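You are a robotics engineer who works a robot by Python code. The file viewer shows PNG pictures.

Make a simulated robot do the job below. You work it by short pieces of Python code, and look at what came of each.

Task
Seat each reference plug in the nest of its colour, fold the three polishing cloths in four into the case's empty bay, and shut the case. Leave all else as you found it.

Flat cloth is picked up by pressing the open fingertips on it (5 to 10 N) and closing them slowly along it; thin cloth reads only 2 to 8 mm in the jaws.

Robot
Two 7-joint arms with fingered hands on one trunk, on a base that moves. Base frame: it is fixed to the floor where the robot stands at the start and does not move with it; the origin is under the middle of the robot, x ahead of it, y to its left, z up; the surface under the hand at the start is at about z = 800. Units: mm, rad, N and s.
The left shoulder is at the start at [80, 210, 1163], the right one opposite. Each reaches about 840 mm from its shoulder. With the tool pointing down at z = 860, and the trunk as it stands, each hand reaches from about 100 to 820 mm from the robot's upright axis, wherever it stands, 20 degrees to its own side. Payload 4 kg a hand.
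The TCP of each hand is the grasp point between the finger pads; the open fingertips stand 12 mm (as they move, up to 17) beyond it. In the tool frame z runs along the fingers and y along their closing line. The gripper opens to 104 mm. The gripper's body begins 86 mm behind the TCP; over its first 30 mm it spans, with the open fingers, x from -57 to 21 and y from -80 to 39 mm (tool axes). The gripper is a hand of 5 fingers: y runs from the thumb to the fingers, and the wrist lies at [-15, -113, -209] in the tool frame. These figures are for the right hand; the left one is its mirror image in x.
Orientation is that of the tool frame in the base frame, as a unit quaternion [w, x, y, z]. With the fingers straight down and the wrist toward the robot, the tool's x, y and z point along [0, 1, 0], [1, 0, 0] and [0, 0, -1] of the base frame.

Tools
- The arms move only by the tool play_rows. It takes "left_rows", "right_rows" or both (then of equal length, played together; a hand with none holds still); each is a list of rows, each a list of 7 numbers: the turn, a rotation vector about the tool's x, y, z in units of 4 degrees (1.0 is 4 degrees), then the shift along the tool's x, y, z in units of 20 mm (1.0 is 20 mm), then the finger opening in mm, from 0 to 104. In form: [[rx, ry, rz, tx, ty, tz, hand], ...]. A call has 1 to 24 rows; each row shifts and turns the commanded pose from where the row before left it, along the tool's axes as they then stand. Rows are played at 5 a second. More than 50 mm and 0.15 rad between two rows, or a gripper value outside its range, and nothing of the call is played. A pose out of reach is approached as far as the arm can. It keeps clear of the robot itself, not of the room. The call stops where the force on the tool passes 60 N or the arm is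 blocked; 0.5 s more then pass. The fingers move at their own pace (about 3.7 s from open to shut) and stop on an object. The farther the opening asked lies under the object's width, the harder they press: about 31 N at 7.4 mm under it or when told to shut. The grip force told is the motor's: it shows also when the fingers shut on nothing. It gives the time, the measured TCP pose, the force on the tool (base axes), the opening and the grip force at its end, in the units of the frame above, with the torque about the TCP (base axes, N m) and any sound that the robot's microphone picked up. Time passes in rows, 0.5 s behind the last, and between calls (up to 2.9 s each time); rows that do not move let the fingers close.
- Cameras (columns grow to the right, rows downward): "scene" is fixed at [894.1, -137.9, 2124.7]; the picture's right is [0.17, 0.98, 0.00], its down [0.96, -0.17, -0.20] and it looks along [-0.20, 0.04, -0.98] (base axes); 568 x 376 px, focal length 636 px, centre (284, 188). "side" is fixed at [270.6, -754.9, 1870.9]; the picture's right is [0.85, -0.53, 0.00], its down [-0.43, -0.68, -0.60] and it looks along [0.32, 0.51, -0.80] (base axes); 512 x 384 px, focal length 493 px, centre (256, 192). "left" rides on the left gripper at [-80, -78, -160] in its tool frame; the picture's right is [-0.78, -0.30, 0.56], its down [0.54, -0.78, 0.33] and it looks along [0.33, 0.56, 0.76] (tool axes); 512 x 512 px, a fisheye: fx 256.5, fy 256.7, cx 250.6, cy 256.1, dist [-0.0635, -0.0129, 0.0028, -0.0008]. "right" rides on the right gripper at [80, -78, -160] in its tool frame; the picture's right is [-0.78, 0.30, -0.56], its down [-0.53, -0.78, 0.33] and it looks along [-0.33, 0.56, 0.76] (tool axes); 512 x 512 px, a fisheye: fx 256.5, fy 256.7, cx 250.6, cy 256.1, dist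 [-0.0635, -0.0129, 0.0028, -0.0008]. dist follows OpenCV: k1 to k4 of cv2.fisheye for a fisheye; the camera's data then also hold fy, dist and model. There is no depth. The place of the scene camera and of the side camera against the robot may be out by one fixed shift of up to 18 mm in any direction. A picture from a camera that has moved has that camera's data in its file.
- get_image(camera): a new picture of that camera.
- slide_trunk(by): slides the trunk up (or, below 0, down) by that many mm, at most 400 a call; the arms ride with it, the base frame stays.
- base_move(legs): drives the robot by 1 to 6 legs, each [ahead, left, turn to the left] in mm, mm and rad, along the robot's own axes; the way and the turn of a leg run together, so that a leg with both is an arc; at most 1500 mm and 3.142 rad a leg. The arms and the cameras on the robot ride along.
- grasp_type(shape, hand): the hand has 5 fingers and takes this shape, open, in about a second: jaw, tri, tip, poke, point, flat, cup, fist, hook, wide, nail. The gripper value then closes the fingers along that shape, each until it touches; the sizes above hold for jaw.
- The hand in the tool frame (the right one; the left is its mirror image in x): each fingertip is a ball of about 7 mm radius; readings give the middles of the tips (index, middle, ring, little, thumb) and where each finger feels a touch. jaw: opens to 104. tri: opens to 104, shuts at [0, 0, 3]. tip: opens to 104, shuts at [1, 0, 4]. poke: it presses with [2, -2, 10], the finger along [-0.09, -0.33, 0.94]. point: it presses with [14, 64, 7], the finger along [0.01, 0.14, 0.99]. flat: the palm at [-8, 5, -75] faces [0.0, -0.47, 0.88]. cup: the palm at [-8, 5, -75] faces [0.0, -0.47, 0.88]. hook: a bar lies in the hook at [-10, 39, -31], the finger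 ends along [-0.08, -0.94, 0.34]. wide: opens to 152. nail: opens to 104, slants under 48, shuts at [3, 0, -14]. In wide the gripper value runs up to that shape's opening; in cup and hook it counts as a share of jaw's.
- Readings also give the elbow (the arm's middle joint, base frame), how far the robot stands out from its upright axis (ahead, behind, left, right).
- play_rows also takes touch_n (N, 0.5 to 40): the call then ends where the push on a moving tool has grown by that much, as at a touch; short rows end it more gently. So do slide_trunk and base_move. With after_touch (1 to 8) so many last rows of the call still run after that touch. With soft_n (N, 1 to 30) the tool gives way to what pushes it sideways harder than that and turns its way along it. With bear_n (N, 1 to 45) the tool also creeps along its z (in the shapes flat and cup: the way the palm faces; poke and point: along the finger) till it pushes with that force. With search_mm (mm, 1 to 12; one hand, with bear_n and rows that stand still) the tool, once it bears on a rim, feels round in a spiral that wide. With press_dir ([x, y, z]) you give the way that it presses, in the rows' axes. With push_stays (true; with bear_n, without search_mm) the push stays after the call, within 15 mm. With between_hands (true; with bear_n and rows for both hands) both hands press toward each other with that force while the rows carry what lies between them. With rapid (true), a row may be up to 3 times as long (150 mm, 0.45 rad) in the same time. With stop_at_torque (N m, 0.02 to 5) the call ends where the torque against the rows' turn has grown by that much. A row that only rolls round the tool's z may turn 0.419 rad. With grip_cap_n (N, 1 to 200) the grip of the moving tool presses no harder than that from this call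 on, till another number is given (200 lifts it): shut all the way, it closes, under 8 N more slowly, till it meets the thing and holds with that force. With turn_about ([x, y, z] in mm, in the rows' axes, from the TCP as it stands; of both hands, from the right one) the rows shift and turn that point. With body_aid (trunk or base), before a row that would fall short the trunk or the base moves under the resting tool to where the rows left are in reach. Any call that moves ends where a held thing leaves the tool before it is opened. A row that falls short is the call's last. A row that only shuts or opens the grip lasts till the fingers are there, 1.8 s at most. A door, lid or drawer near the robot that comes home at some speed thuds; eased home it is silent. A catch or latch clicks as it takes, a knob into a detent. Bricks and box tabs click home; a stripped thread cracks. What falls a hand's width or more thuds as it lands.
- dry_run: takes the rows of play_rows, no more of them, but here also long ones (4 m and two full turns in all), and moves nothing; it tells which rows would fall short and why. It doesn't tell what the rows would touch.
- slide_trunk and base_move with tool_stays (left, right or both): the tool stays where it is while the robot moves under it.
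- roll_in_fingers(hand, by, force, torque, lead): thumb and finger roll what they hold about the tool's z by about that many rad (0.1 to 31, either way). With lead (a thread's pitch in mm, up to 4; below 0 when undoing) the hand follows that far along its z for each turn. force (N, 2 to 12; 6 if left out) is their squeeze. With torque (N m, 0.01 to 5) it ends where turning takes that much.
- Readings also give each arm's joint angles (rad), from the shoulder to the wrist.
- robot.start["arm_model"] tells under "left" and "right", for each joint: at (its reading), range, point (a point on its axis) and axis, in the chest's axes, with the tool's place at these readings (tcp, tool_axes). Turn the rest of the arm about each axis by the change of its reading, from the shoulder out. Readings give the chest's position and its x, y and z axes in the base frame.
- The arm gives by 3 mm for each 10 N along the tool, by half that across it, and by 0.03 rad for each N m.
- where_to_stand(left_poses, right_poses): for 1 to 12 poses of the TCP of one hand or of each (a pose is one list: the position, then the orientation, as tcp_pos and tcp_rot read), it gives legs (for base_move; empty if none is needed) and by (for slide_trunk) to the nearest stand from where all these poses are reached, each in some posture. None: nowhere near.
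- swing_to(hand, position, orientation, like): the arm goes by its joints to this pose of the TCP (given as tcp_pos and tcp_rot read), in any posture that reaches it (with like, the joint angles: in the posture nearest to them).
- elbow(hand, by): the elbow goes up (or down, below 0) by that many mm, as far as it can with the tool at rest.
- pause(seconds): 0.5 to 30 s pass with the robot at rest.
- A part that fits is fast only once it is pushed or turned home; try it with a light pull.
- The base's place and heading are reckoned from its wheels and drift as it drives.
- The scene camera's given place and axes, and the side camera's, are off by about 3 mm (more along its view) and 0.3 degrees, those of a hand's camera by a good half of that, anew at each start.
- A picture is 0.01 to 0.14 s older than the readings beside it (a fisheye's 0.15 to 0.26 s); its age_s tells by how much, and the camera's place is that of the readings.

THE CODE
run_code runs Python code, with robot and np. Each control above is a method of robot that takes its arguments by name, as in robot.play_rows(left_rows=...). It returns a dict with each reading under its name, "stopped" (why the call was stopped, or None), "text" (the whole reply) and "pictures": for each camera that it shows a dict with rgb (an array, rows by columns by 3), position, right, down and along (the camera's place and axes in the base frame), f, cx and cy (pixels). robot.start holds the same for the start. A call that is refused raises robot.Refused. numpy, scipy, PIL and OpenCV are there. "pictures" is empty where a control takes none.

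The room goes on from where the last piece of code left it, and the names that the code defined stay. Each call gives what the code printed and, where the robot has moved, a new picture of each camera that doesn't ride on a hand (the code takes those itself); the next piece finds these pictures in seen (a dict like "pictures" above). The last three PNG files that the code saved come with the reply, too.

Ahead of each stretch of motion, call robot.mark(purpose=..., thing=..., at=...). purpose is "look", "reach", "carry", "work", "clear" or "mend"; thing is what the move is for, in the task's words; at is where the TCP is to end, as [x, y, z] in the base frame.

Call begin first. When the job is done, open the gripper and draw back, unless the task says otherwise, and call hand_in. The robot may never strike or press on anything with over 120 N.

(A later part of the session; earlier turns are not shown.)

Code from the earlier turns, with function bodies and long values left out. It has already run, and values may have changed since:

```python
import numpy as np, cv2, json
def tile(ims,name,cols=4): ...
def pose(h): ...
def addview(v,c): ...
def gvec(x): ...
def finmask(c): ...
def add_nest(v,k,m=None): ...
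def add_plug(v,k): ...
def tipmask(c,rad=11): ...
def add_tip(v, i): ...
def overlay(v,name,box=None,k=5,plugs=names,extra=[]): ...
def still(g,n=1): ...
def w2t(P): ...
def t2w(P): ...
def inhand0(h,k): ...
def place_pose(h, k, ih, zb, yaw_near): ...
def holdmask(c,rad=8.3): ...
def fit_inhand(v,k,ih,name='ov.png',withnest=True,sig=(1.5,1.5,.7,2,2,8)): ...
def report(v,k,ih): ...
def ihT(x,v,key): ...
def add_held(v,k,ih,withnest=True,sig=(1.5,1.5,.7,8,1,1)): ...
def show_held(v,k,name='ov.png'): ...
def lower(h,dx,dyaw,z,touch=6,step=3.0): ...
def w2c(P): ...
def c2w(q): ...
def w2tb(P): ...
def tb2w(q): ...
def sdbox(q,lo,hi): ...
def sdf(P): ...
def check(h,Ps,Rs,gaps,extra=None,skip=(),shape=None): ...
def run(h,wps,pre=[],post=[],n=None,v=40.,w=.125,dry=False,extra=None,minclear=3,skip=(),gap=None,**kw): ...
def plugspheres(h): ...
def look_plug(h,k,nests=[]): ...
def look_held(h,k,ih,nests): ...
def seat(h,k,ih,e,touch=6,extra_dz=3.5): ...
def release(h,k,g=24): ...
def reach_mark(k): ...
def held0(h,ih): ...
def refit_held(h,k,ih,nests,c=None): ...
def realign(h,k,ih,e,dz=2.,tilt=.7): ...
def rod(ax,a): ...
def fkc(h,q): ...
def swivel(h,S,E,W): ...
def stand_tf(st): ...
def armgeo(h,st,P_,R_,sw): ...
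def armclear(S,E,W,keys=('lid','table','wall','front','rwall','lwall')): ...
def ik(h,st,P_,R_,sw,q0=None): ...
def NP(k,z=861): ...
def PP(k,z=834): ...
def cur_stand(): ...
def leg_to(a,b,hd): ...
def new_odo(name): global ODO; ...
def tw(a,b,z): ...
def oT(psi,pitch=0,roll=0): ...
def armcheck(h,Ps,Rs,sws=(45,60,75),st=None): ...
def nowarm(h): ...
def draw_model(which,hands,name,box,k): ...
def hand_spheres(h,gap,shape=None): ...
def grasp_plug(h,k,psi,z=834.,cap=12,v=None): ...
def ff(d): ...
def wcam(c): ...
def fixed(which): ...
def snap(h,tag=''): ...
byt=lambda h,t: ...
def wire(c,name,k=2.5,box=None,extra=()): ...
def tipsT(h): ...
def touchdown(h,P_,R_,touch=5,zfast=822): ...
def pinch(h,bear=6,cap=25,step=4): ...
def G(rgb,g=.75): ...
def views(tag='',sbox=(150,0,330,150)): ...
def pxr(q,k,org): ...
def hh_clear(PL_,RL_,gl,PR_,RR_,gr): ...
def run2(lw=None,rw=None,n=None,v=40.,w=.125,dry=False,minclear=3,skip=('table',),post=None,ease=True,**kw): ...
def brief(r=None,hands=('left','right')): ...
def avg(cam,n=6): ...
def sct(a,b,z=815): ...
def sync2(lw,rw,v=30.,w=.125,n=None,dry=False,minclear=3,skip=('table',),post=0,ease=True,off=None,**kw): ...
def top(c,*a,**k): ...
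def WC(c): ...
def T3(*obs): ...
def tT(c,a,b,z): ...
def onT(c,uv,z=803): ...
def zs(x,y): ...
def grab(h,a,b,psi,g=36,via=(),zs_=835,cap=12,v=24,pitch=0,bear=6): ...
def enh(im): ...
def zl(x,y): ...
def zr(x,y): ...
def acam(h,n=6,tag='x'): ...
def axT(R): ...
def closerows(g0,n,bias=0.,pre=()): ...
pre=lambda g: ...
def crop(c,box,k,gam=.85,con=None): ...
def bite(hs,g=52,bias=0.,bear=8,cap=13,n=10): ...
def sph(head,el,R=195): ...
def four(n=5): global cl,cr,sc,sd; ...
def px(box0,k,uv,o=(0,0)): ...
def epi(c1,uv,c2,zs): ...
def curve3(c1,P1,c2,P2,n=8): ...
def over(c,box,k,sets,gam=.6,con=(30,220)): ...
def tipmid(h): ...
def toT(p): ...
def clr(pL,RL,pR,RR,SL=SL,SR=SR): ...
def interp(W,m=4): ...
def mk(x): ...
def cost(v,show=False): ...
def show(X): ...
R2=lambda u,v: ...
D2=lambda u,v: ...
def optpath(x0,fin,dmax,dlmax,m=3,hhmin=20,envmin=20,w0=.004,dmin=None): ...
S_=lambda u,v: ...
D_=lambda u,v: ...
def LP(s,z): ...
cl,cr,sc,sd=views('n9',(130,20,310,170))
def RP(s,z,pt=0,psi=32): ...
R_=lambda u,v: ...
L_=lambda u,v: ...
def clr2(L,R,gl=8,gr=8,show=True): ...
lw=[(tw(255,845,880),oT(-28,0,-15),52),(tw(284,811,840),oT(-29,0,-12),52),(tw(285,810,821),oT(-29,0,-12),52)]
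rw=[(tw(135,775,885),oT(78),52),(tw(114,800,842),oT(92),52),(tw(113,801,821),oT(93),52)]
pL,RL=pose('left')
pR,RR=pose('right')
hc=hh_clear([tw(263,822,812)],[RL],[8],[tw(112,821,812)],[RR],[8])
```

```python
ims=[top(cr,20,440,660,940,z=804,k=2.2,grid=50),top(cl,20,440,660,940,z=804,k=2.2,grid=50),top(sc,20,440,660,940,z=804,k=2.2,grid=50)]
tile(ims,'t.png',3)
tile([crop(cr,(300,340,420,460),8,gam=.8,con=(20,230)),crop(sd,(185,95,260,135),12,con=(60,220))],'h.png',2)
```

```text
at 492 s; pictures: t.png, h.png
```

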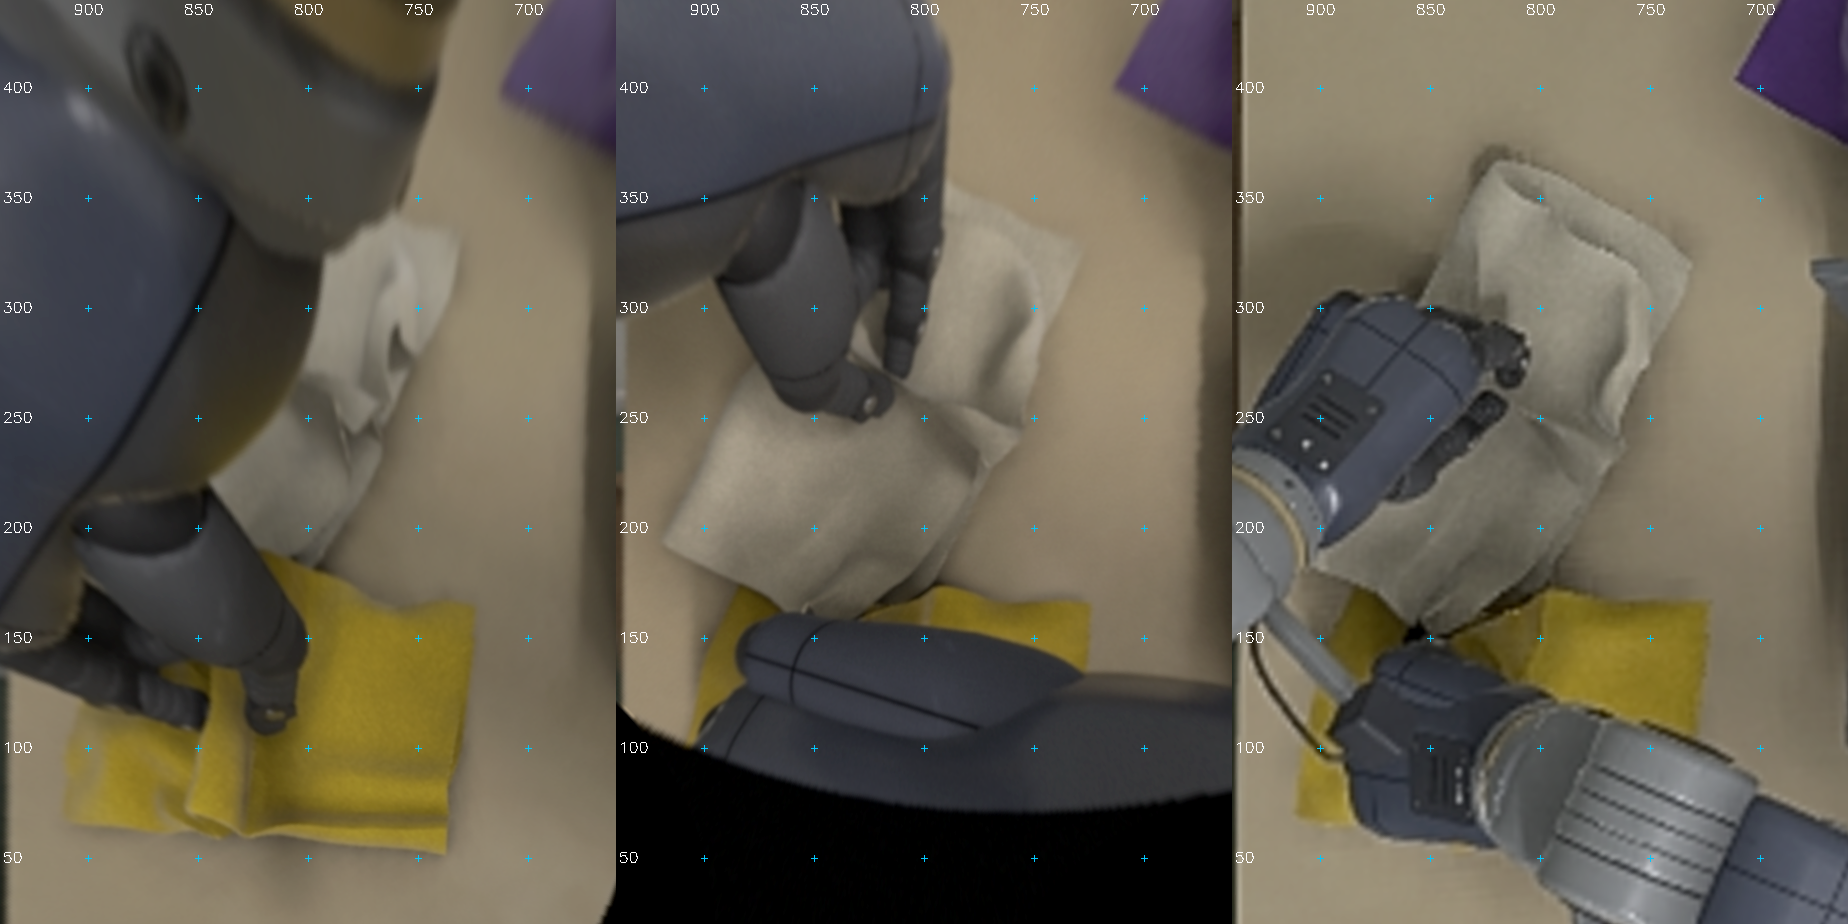

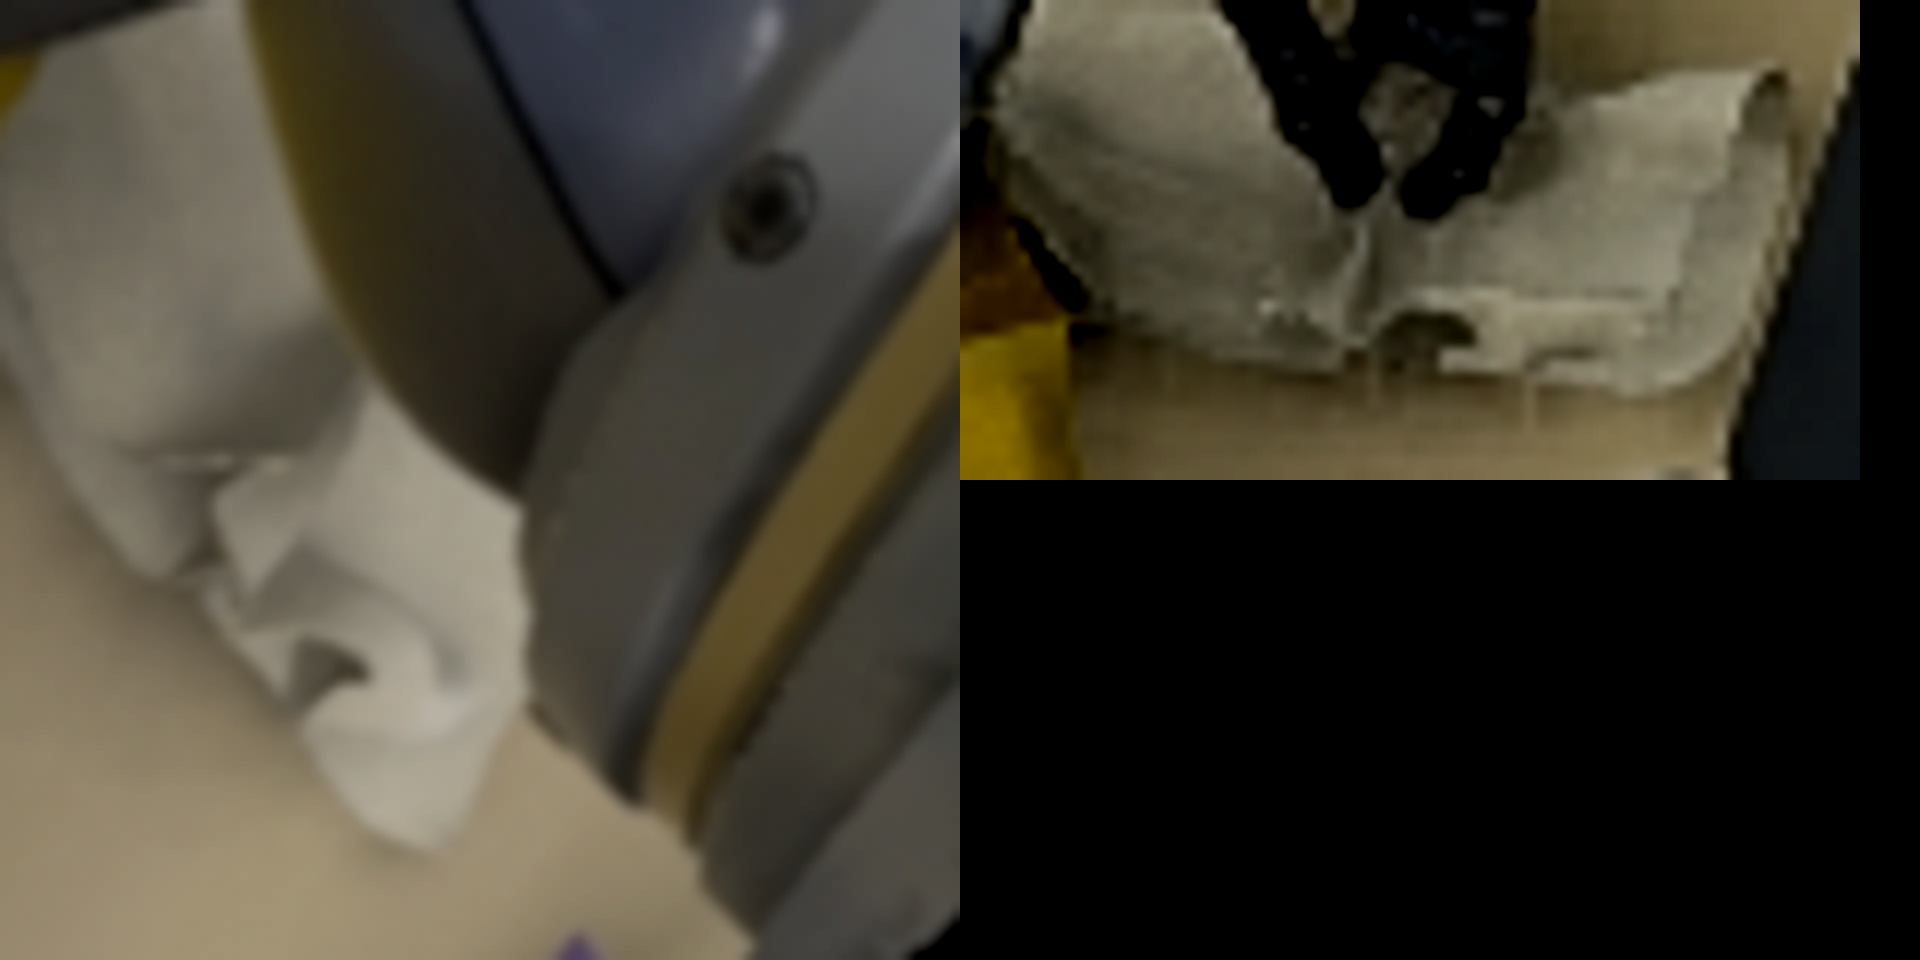

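```python
lw=[(tw(261,820,826),oT(-29,0,-13),0),(tw(250,828,858),oT(-28,0,-17),0)]
rw=[(tw(111,821,818),oT(92,3),0),(tw(111,820,826),oT(91,9),0)]
robot.mark(purpose='work',thing='fold the white and yellow cloths a second time by lifting their middles',at=[float(x) for x in tw(250,828,858)])
r=sync2(lw,rw,v=12,off={'left':(0,0,-3),'right':(0,0,-3)})
four(5)
for h in('left','right'):
    t=tipsT(h)[[0,4]]; print(h,t,np.linalg.norm(t[0]-t[1]))
tile([crop(cl,(140,130,440,480),2.7,gam=.9,con=(20,200)),crop(cr,(110,180,470,480),2.7,gam=.8,con=(20,220))],'h.png',2)
tile([crop(sd,(150,70,270,160),8),crop(sc,(390,115,520,285),5)],'f.png',2)
```

```text
left clear {} arm {57: (164.0, 'table', 0), 72: (164.0, 'table', 0)} Dmax 403
right clear {} arm {44: (78.0, 'table', 0), 59: (85.0, 'front', 0)} Dmax 369
7 rows; hands apart (19, 0, (-86, -88, -173), (-15, -62, -142)) TCP dist 143..151 ['every row is in reach']
t 493.9 stopped None []
   left T [248.6 828.9 856.5] psi -28.4 F [1.0, 0.8, -0.7] gap 13.7 grip 12.8 sw 72 tips [[-1.8, 9.2, 2.5], [-0.7, -6.2, 0.7]]
   right T [110.9 820.2 825.6] psi 91.1 F [-0.6, -0.6, 0.1] gap 9.4 grip 13.1 sw 54 tips [[1.7, 7.9, 3.9], [1.0, -6.2, 1.4]]
left [[255.49 822.34 854.57]
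 [242.69 831.04 856.08]] 15.543809056984648
right [[109.03 828.6  822.97]
 [110.02 814.3  823.27]] 14.33701503103065
at 494 s; pictures: scene, side, h.png, f.png
```

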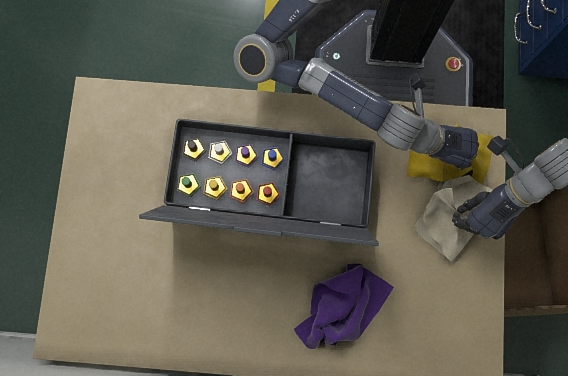

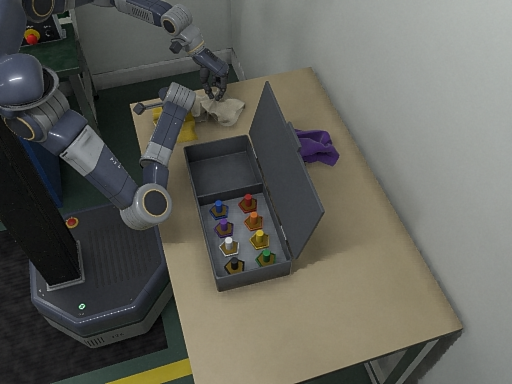

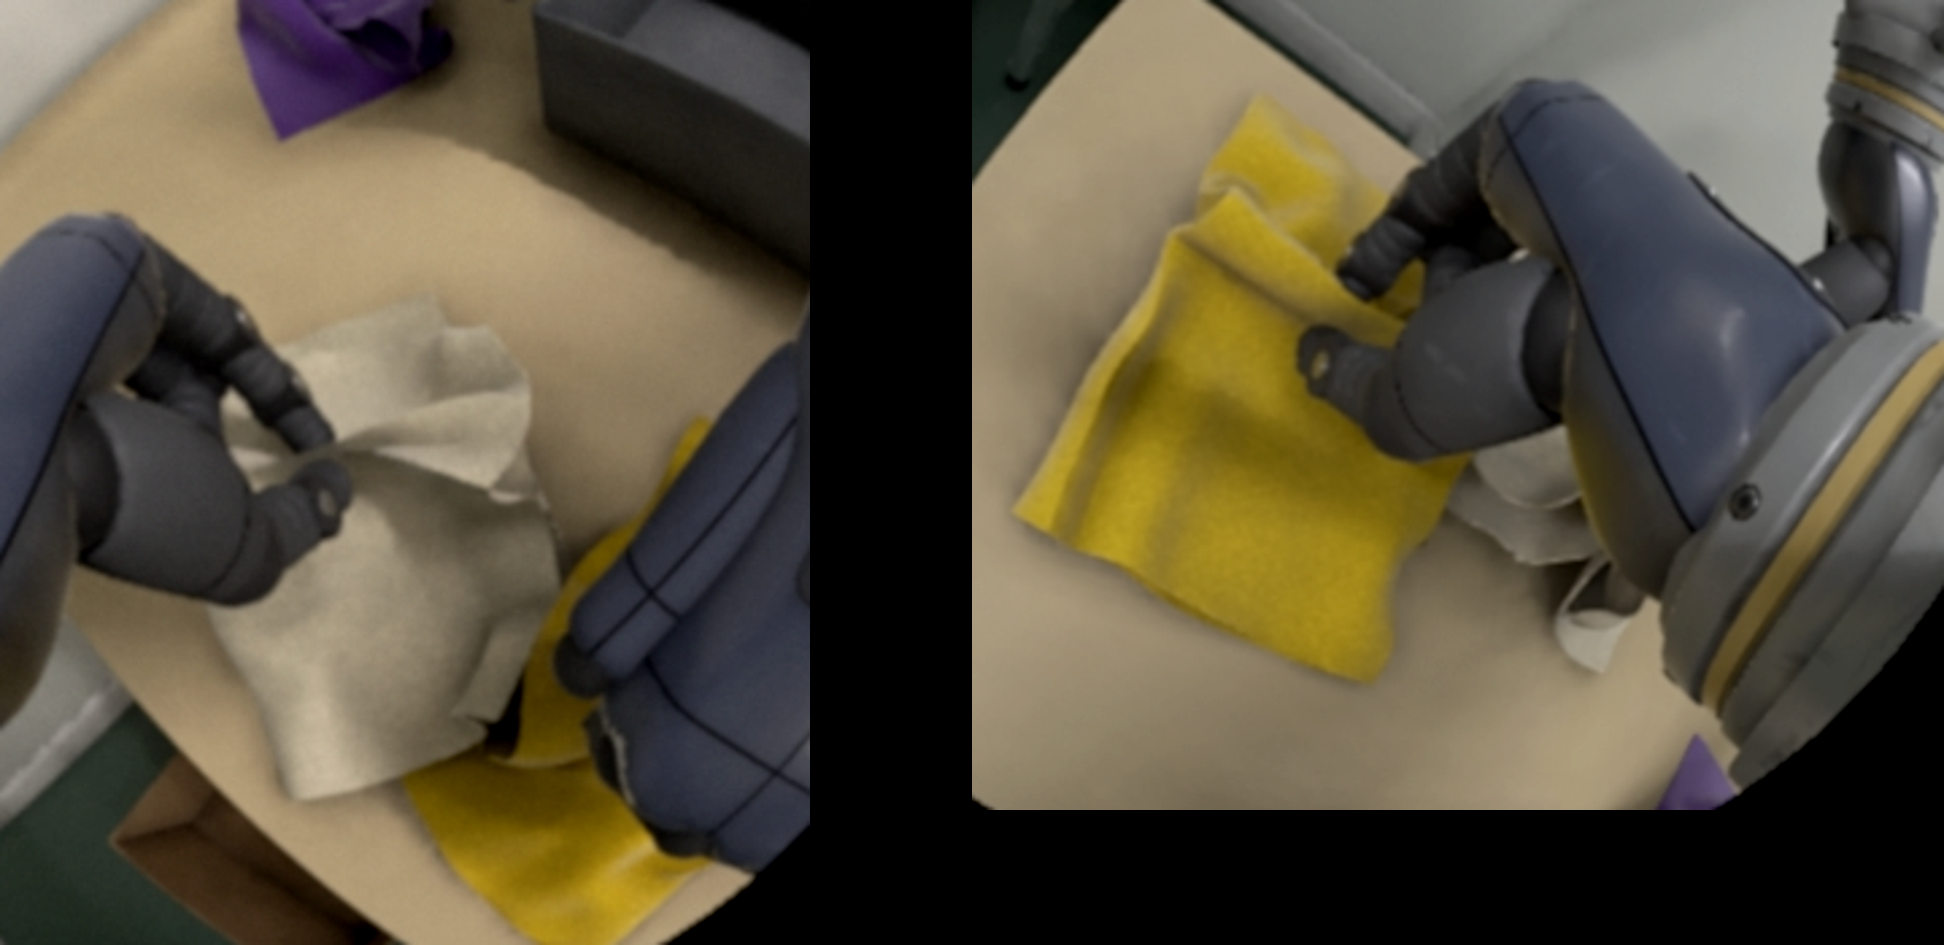

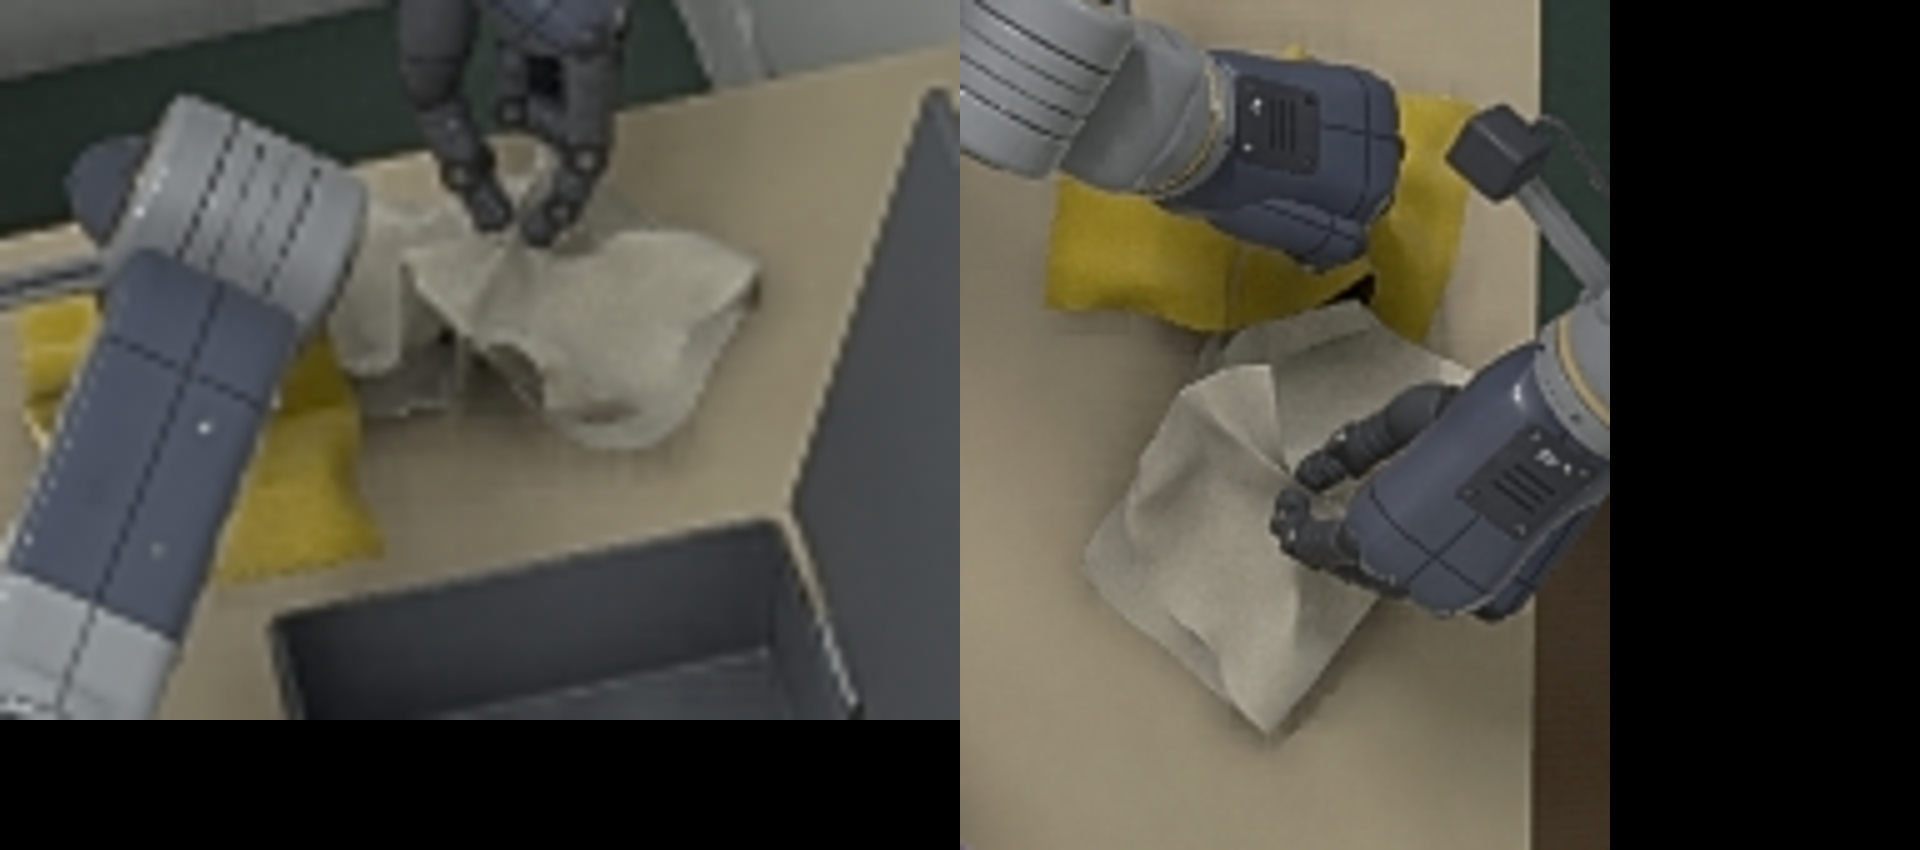

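```python
ims=[top(cr,20,440,660,940,z=804,k=2.2,grid=50),top(cl,20,440,660,940,z=804,k=2.2,grid=50),top(sc,20,440,660,940,z=804,k=2.2,grid=50)]
tile(ims,'t.png',3)
four(10)
tile([crop(cr,(270,330,380,440),8,gam=.7,con=(20,230)),crop(sd,(180,90,255,135),13,gam=.7,con=(40,230))],'h.png',2)
```

```text
at 494 s; pictures: t.png, h.png
```

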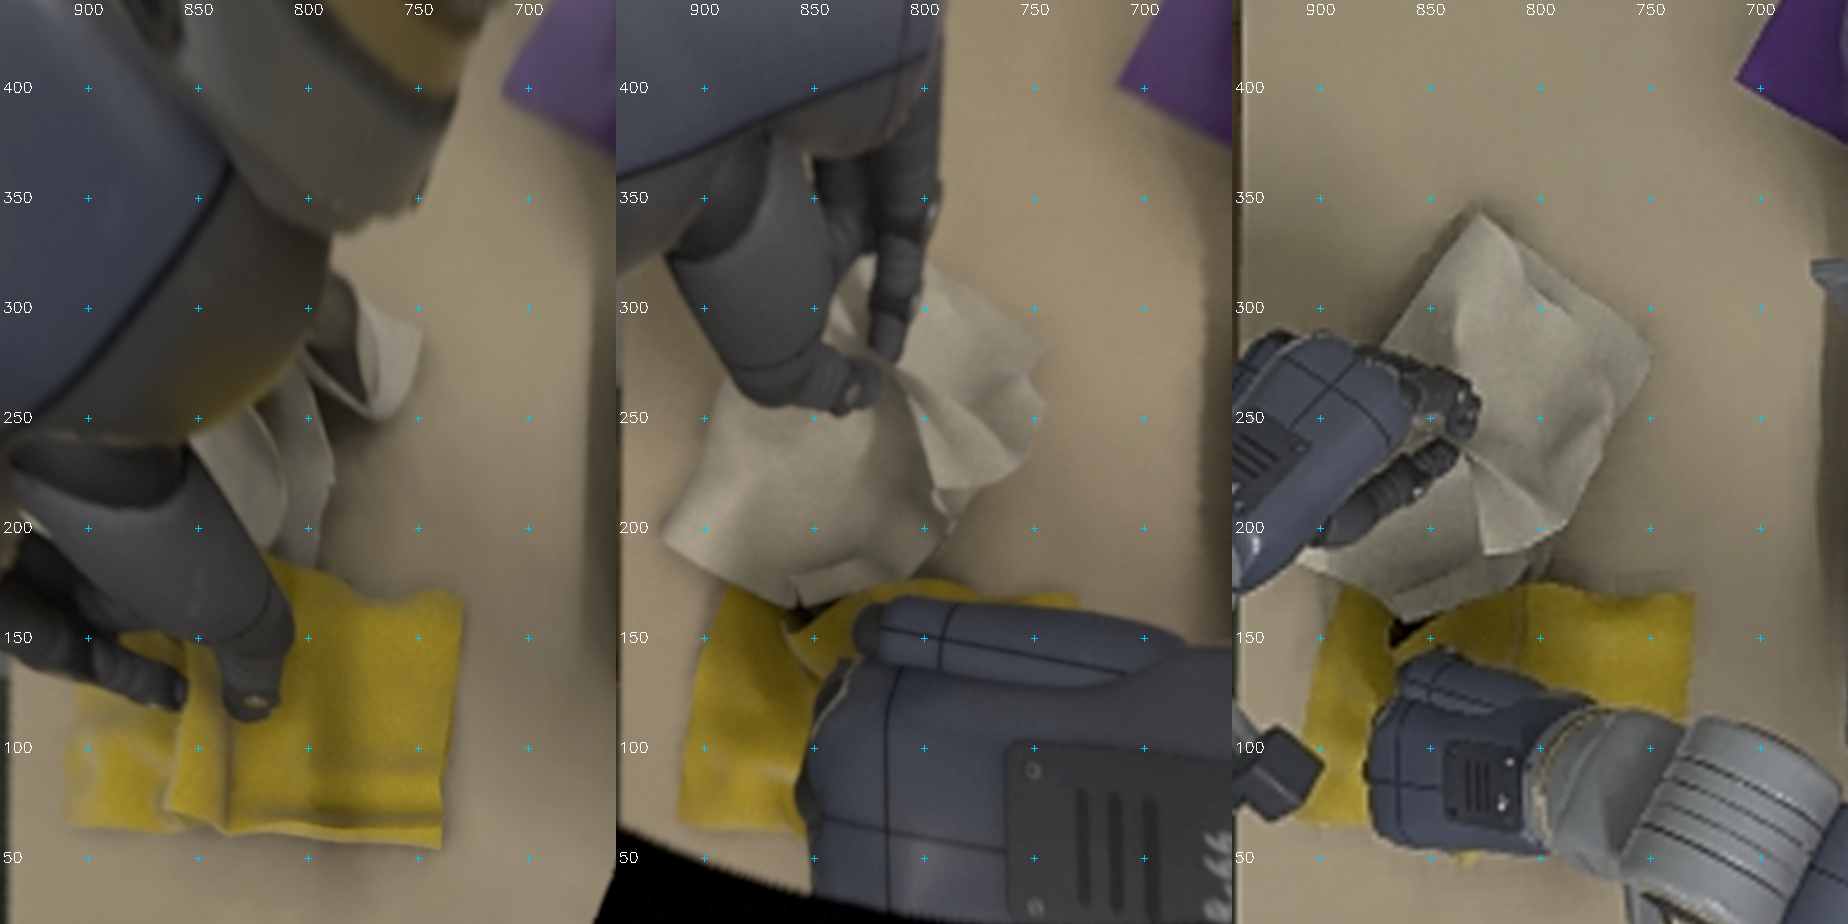

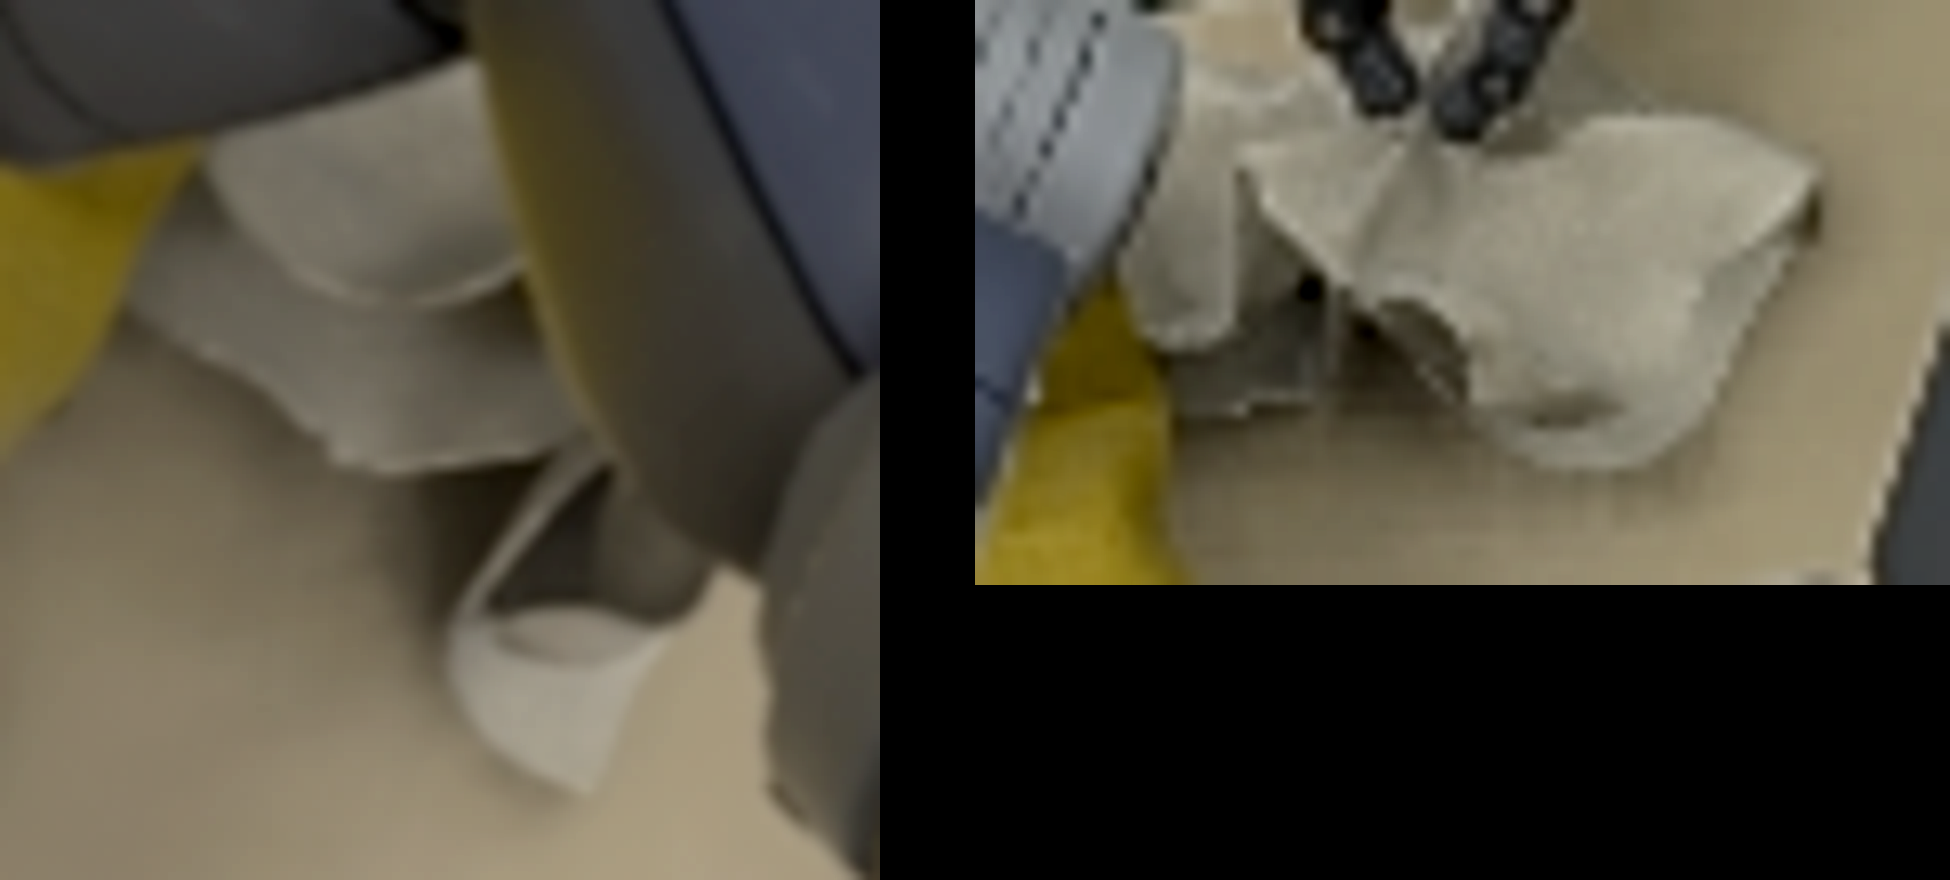

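```python
lw=[(tw(222,843,905),oT(-25,0,-19),0),(tw(203,852,955),oT(-20,0,-18),0),(tw(197,856,1012),oT(-16,0,-15),0)]
rw=[(tw(112,820,834),oT(90,14),0),(tw(113,819,862),oT(90,15),0),(tw(116,816,915),oT(90,15),0)]
robot.mark(purpose='work',thing='fold the white and yellow cloths a second time by lifting their middles',at=[float(x) for x in tw(197,856,1012)])
r=sync2(lw,rw,v=16)
four(5)
for h in('left','right'):
    t=tipsT(h)[[0,4]]; print(h,t,np.linalg.norm(t[0]-t[1]))
tile([crop(cl,(100,130,440,480),2.7,gam=.9,con=(20,200)),crop(cr,(110,180,470,480),2.7,gam=.8,con=(20,220))],'h.png',2)
tile([crop(sd,(130,30,270,160),7),crop(sc,(390,115,540,285),5)],'f.png',2)
```

```text
left clear {} arm {57: (209.0, 'table', 0), 72: (209.0, 'table', 0)} Dmax 376
right clear {} arm {39: (70.0, 'table', 0), 54: (90.0, 'front', 1)} Dmax 359
13 rows; hands apart (28, 12, (0, -8, 3), (-42, 24, -76)) TCP dist 133..139 ['every row is in reach']
t 496.9 stopped None []
   left T [ 197.2  856.3 1011.6] psi -16.0 F [-1.8, 1.0, 0.0] gap 13.7 grip 12.9 sw 75 tips [[-1.8, 9.2, 2.5], [-0.7, -6.2, 0.7]]
   right T [115.8 816.  915. ] psi 90.3 F [-0.5, 0.3, -0.4] gap 9.4 grip 12.6 sw 54 tips [[1.7, 7.9, 3.9], [1.0, -6.2, 1.4]]
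left [[ 205.41  851.44 1009.62]
 [ 191.04  857.16 1011.13]] 15.543809056984738
right [[114.05 824.63 913.28]
 [114.83 810.37 912.03]] 14.33701503103077
at 498 s; pictures: scene, side, h.png, f.png
```

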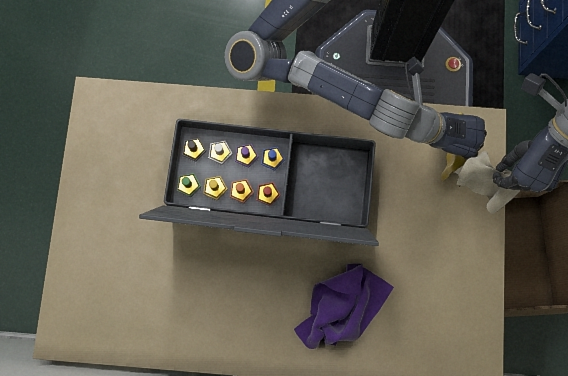

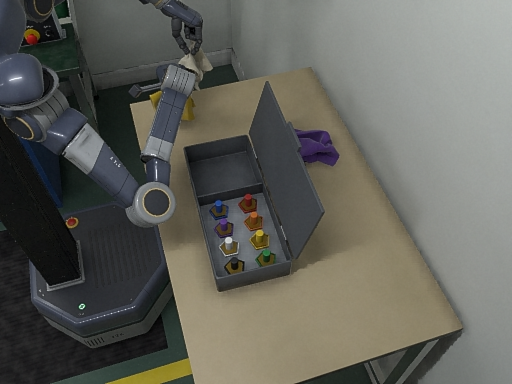

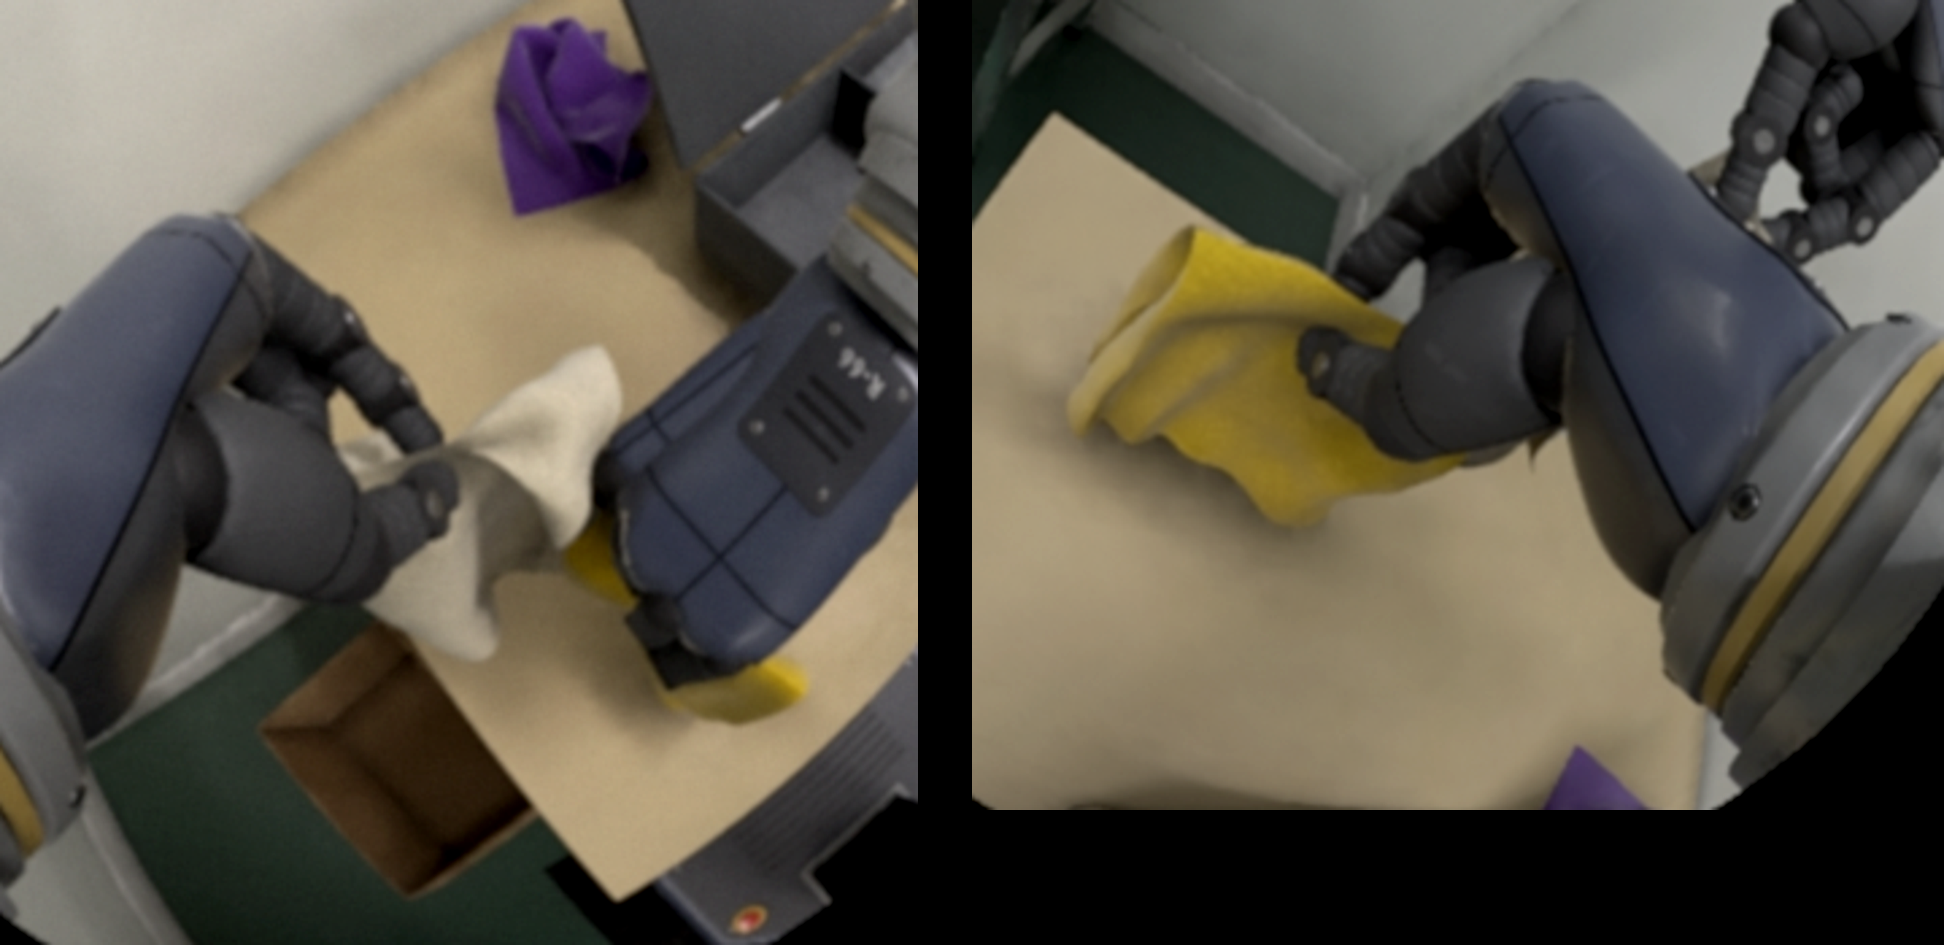

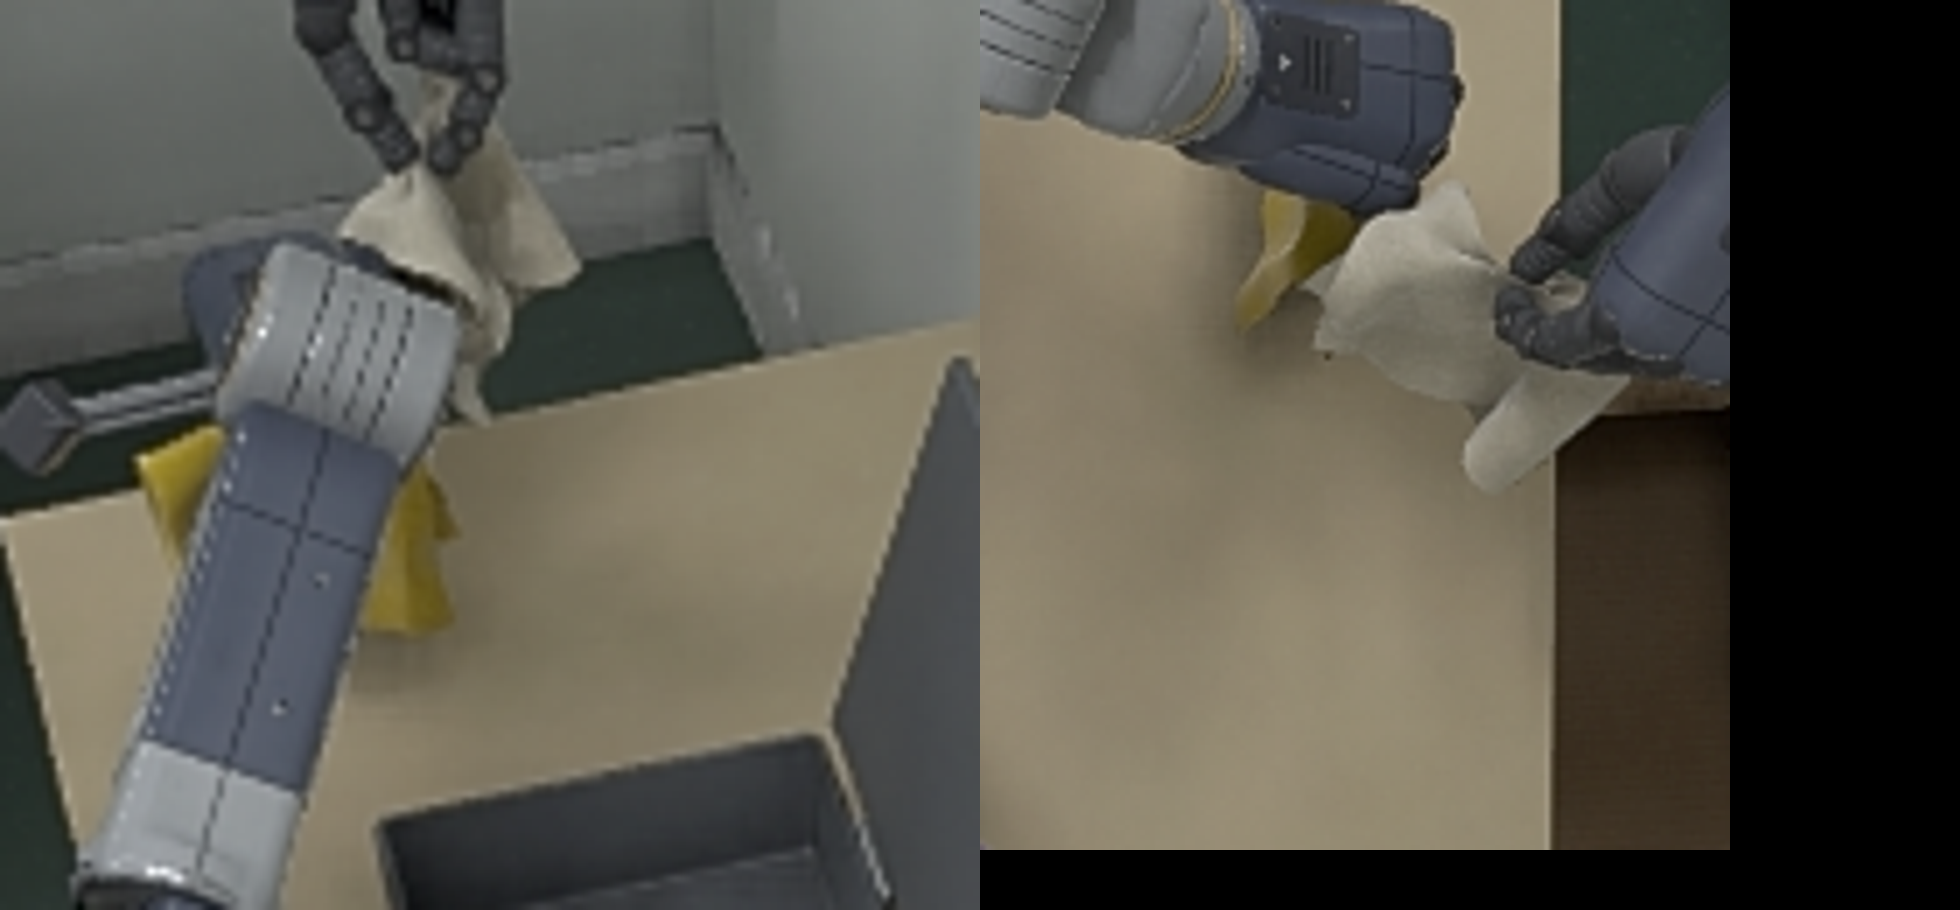

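```python
four(10)
S=lambda u,v:px((130,30),7,(u,v)); C=lambda u,v:px((390,115),5,(u,v),(980,0)); Lc=lambda u,v:px((100,130),2.7,(u,v)); Rc=lambda u,v:px((110,180),2.7,(u,v),(972,0))
print('yellow far low corner',T3((sd,S(452,622)),(sc,C(1240,330)),(cr,Rc(1295,527))))
print('yellow fold, spine end',T3((sd,S(137,460)),(cr,Rc(1192,228)),(cl,Lc(803,685))))
print('white spine far corner',T3((sd,S(580,270)),(sc,C(1490,490))))
print('white top hem apex',T3((sd,S(340,232)),(sc,C(1400,215))),T3((sd,S(340,232)),(cl,Lc(570,540))))
print('white low corner',T3((sd,S(488,422)),(sc,C(1318,348))),T3((sd,S(488,422)),(cl,Lc(598,348))),T3((sd,S(488,422)),(sc,C(1305,285))))
print('white near spine',T3((sc,C(1452,182)),(cl,Lc(485,658))))
tile([crop(cl,(200,230,360,400),5.5,gam=.8,con=(20,220)),crop(sd,(160,35,225,125),10,gam=.8,con=(40,230))],'h.png',2)
crop(sc,(430,140,540,225),11,gam=.9,con=(30,220)).save('f.png')
```

```text
yellow far low corner (array([176.6, 801.4, 812.7]), array([-0.2,  0.7, -0.3, -0. ,  0.3, -0.3]))
yellow fold, spine end (array([ 64.3, 806.4, 933. ]), array([0.2, 0.1, 1.1, 1.5, 1.5, 3.1]))
white spine far corner (array([259.6, 869.9, 929.5]), array([-0.2, -0. , -0.1,  0.1]))
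white top hem apex (array([ 170.1,  815.5, 1006.4]), array([ 5. ,  1.7,  1.7, -3.1])) (array([158.9, 837.2, 997.4]), array([-0.4,  0.2, -0.1, -0.1]))
white low corner (array([205.1, 808.7, 912.9]), array([ 0.3,  0.1,  0.1, -0.2])) (array([217.1, 780.1, 948.2]), array([ 5.9, -3.9,  2. ,  1.7])) (array([191.2, 795.3, 933. ]), array([-4.1, -1.3, -1.4,  2.6]))
white near spine (array([153.5, 878.5, 939.6]), array([14.2,  6.4,  7.9, -1.9]))
at 498 s; pictures: h.png, f.png
```

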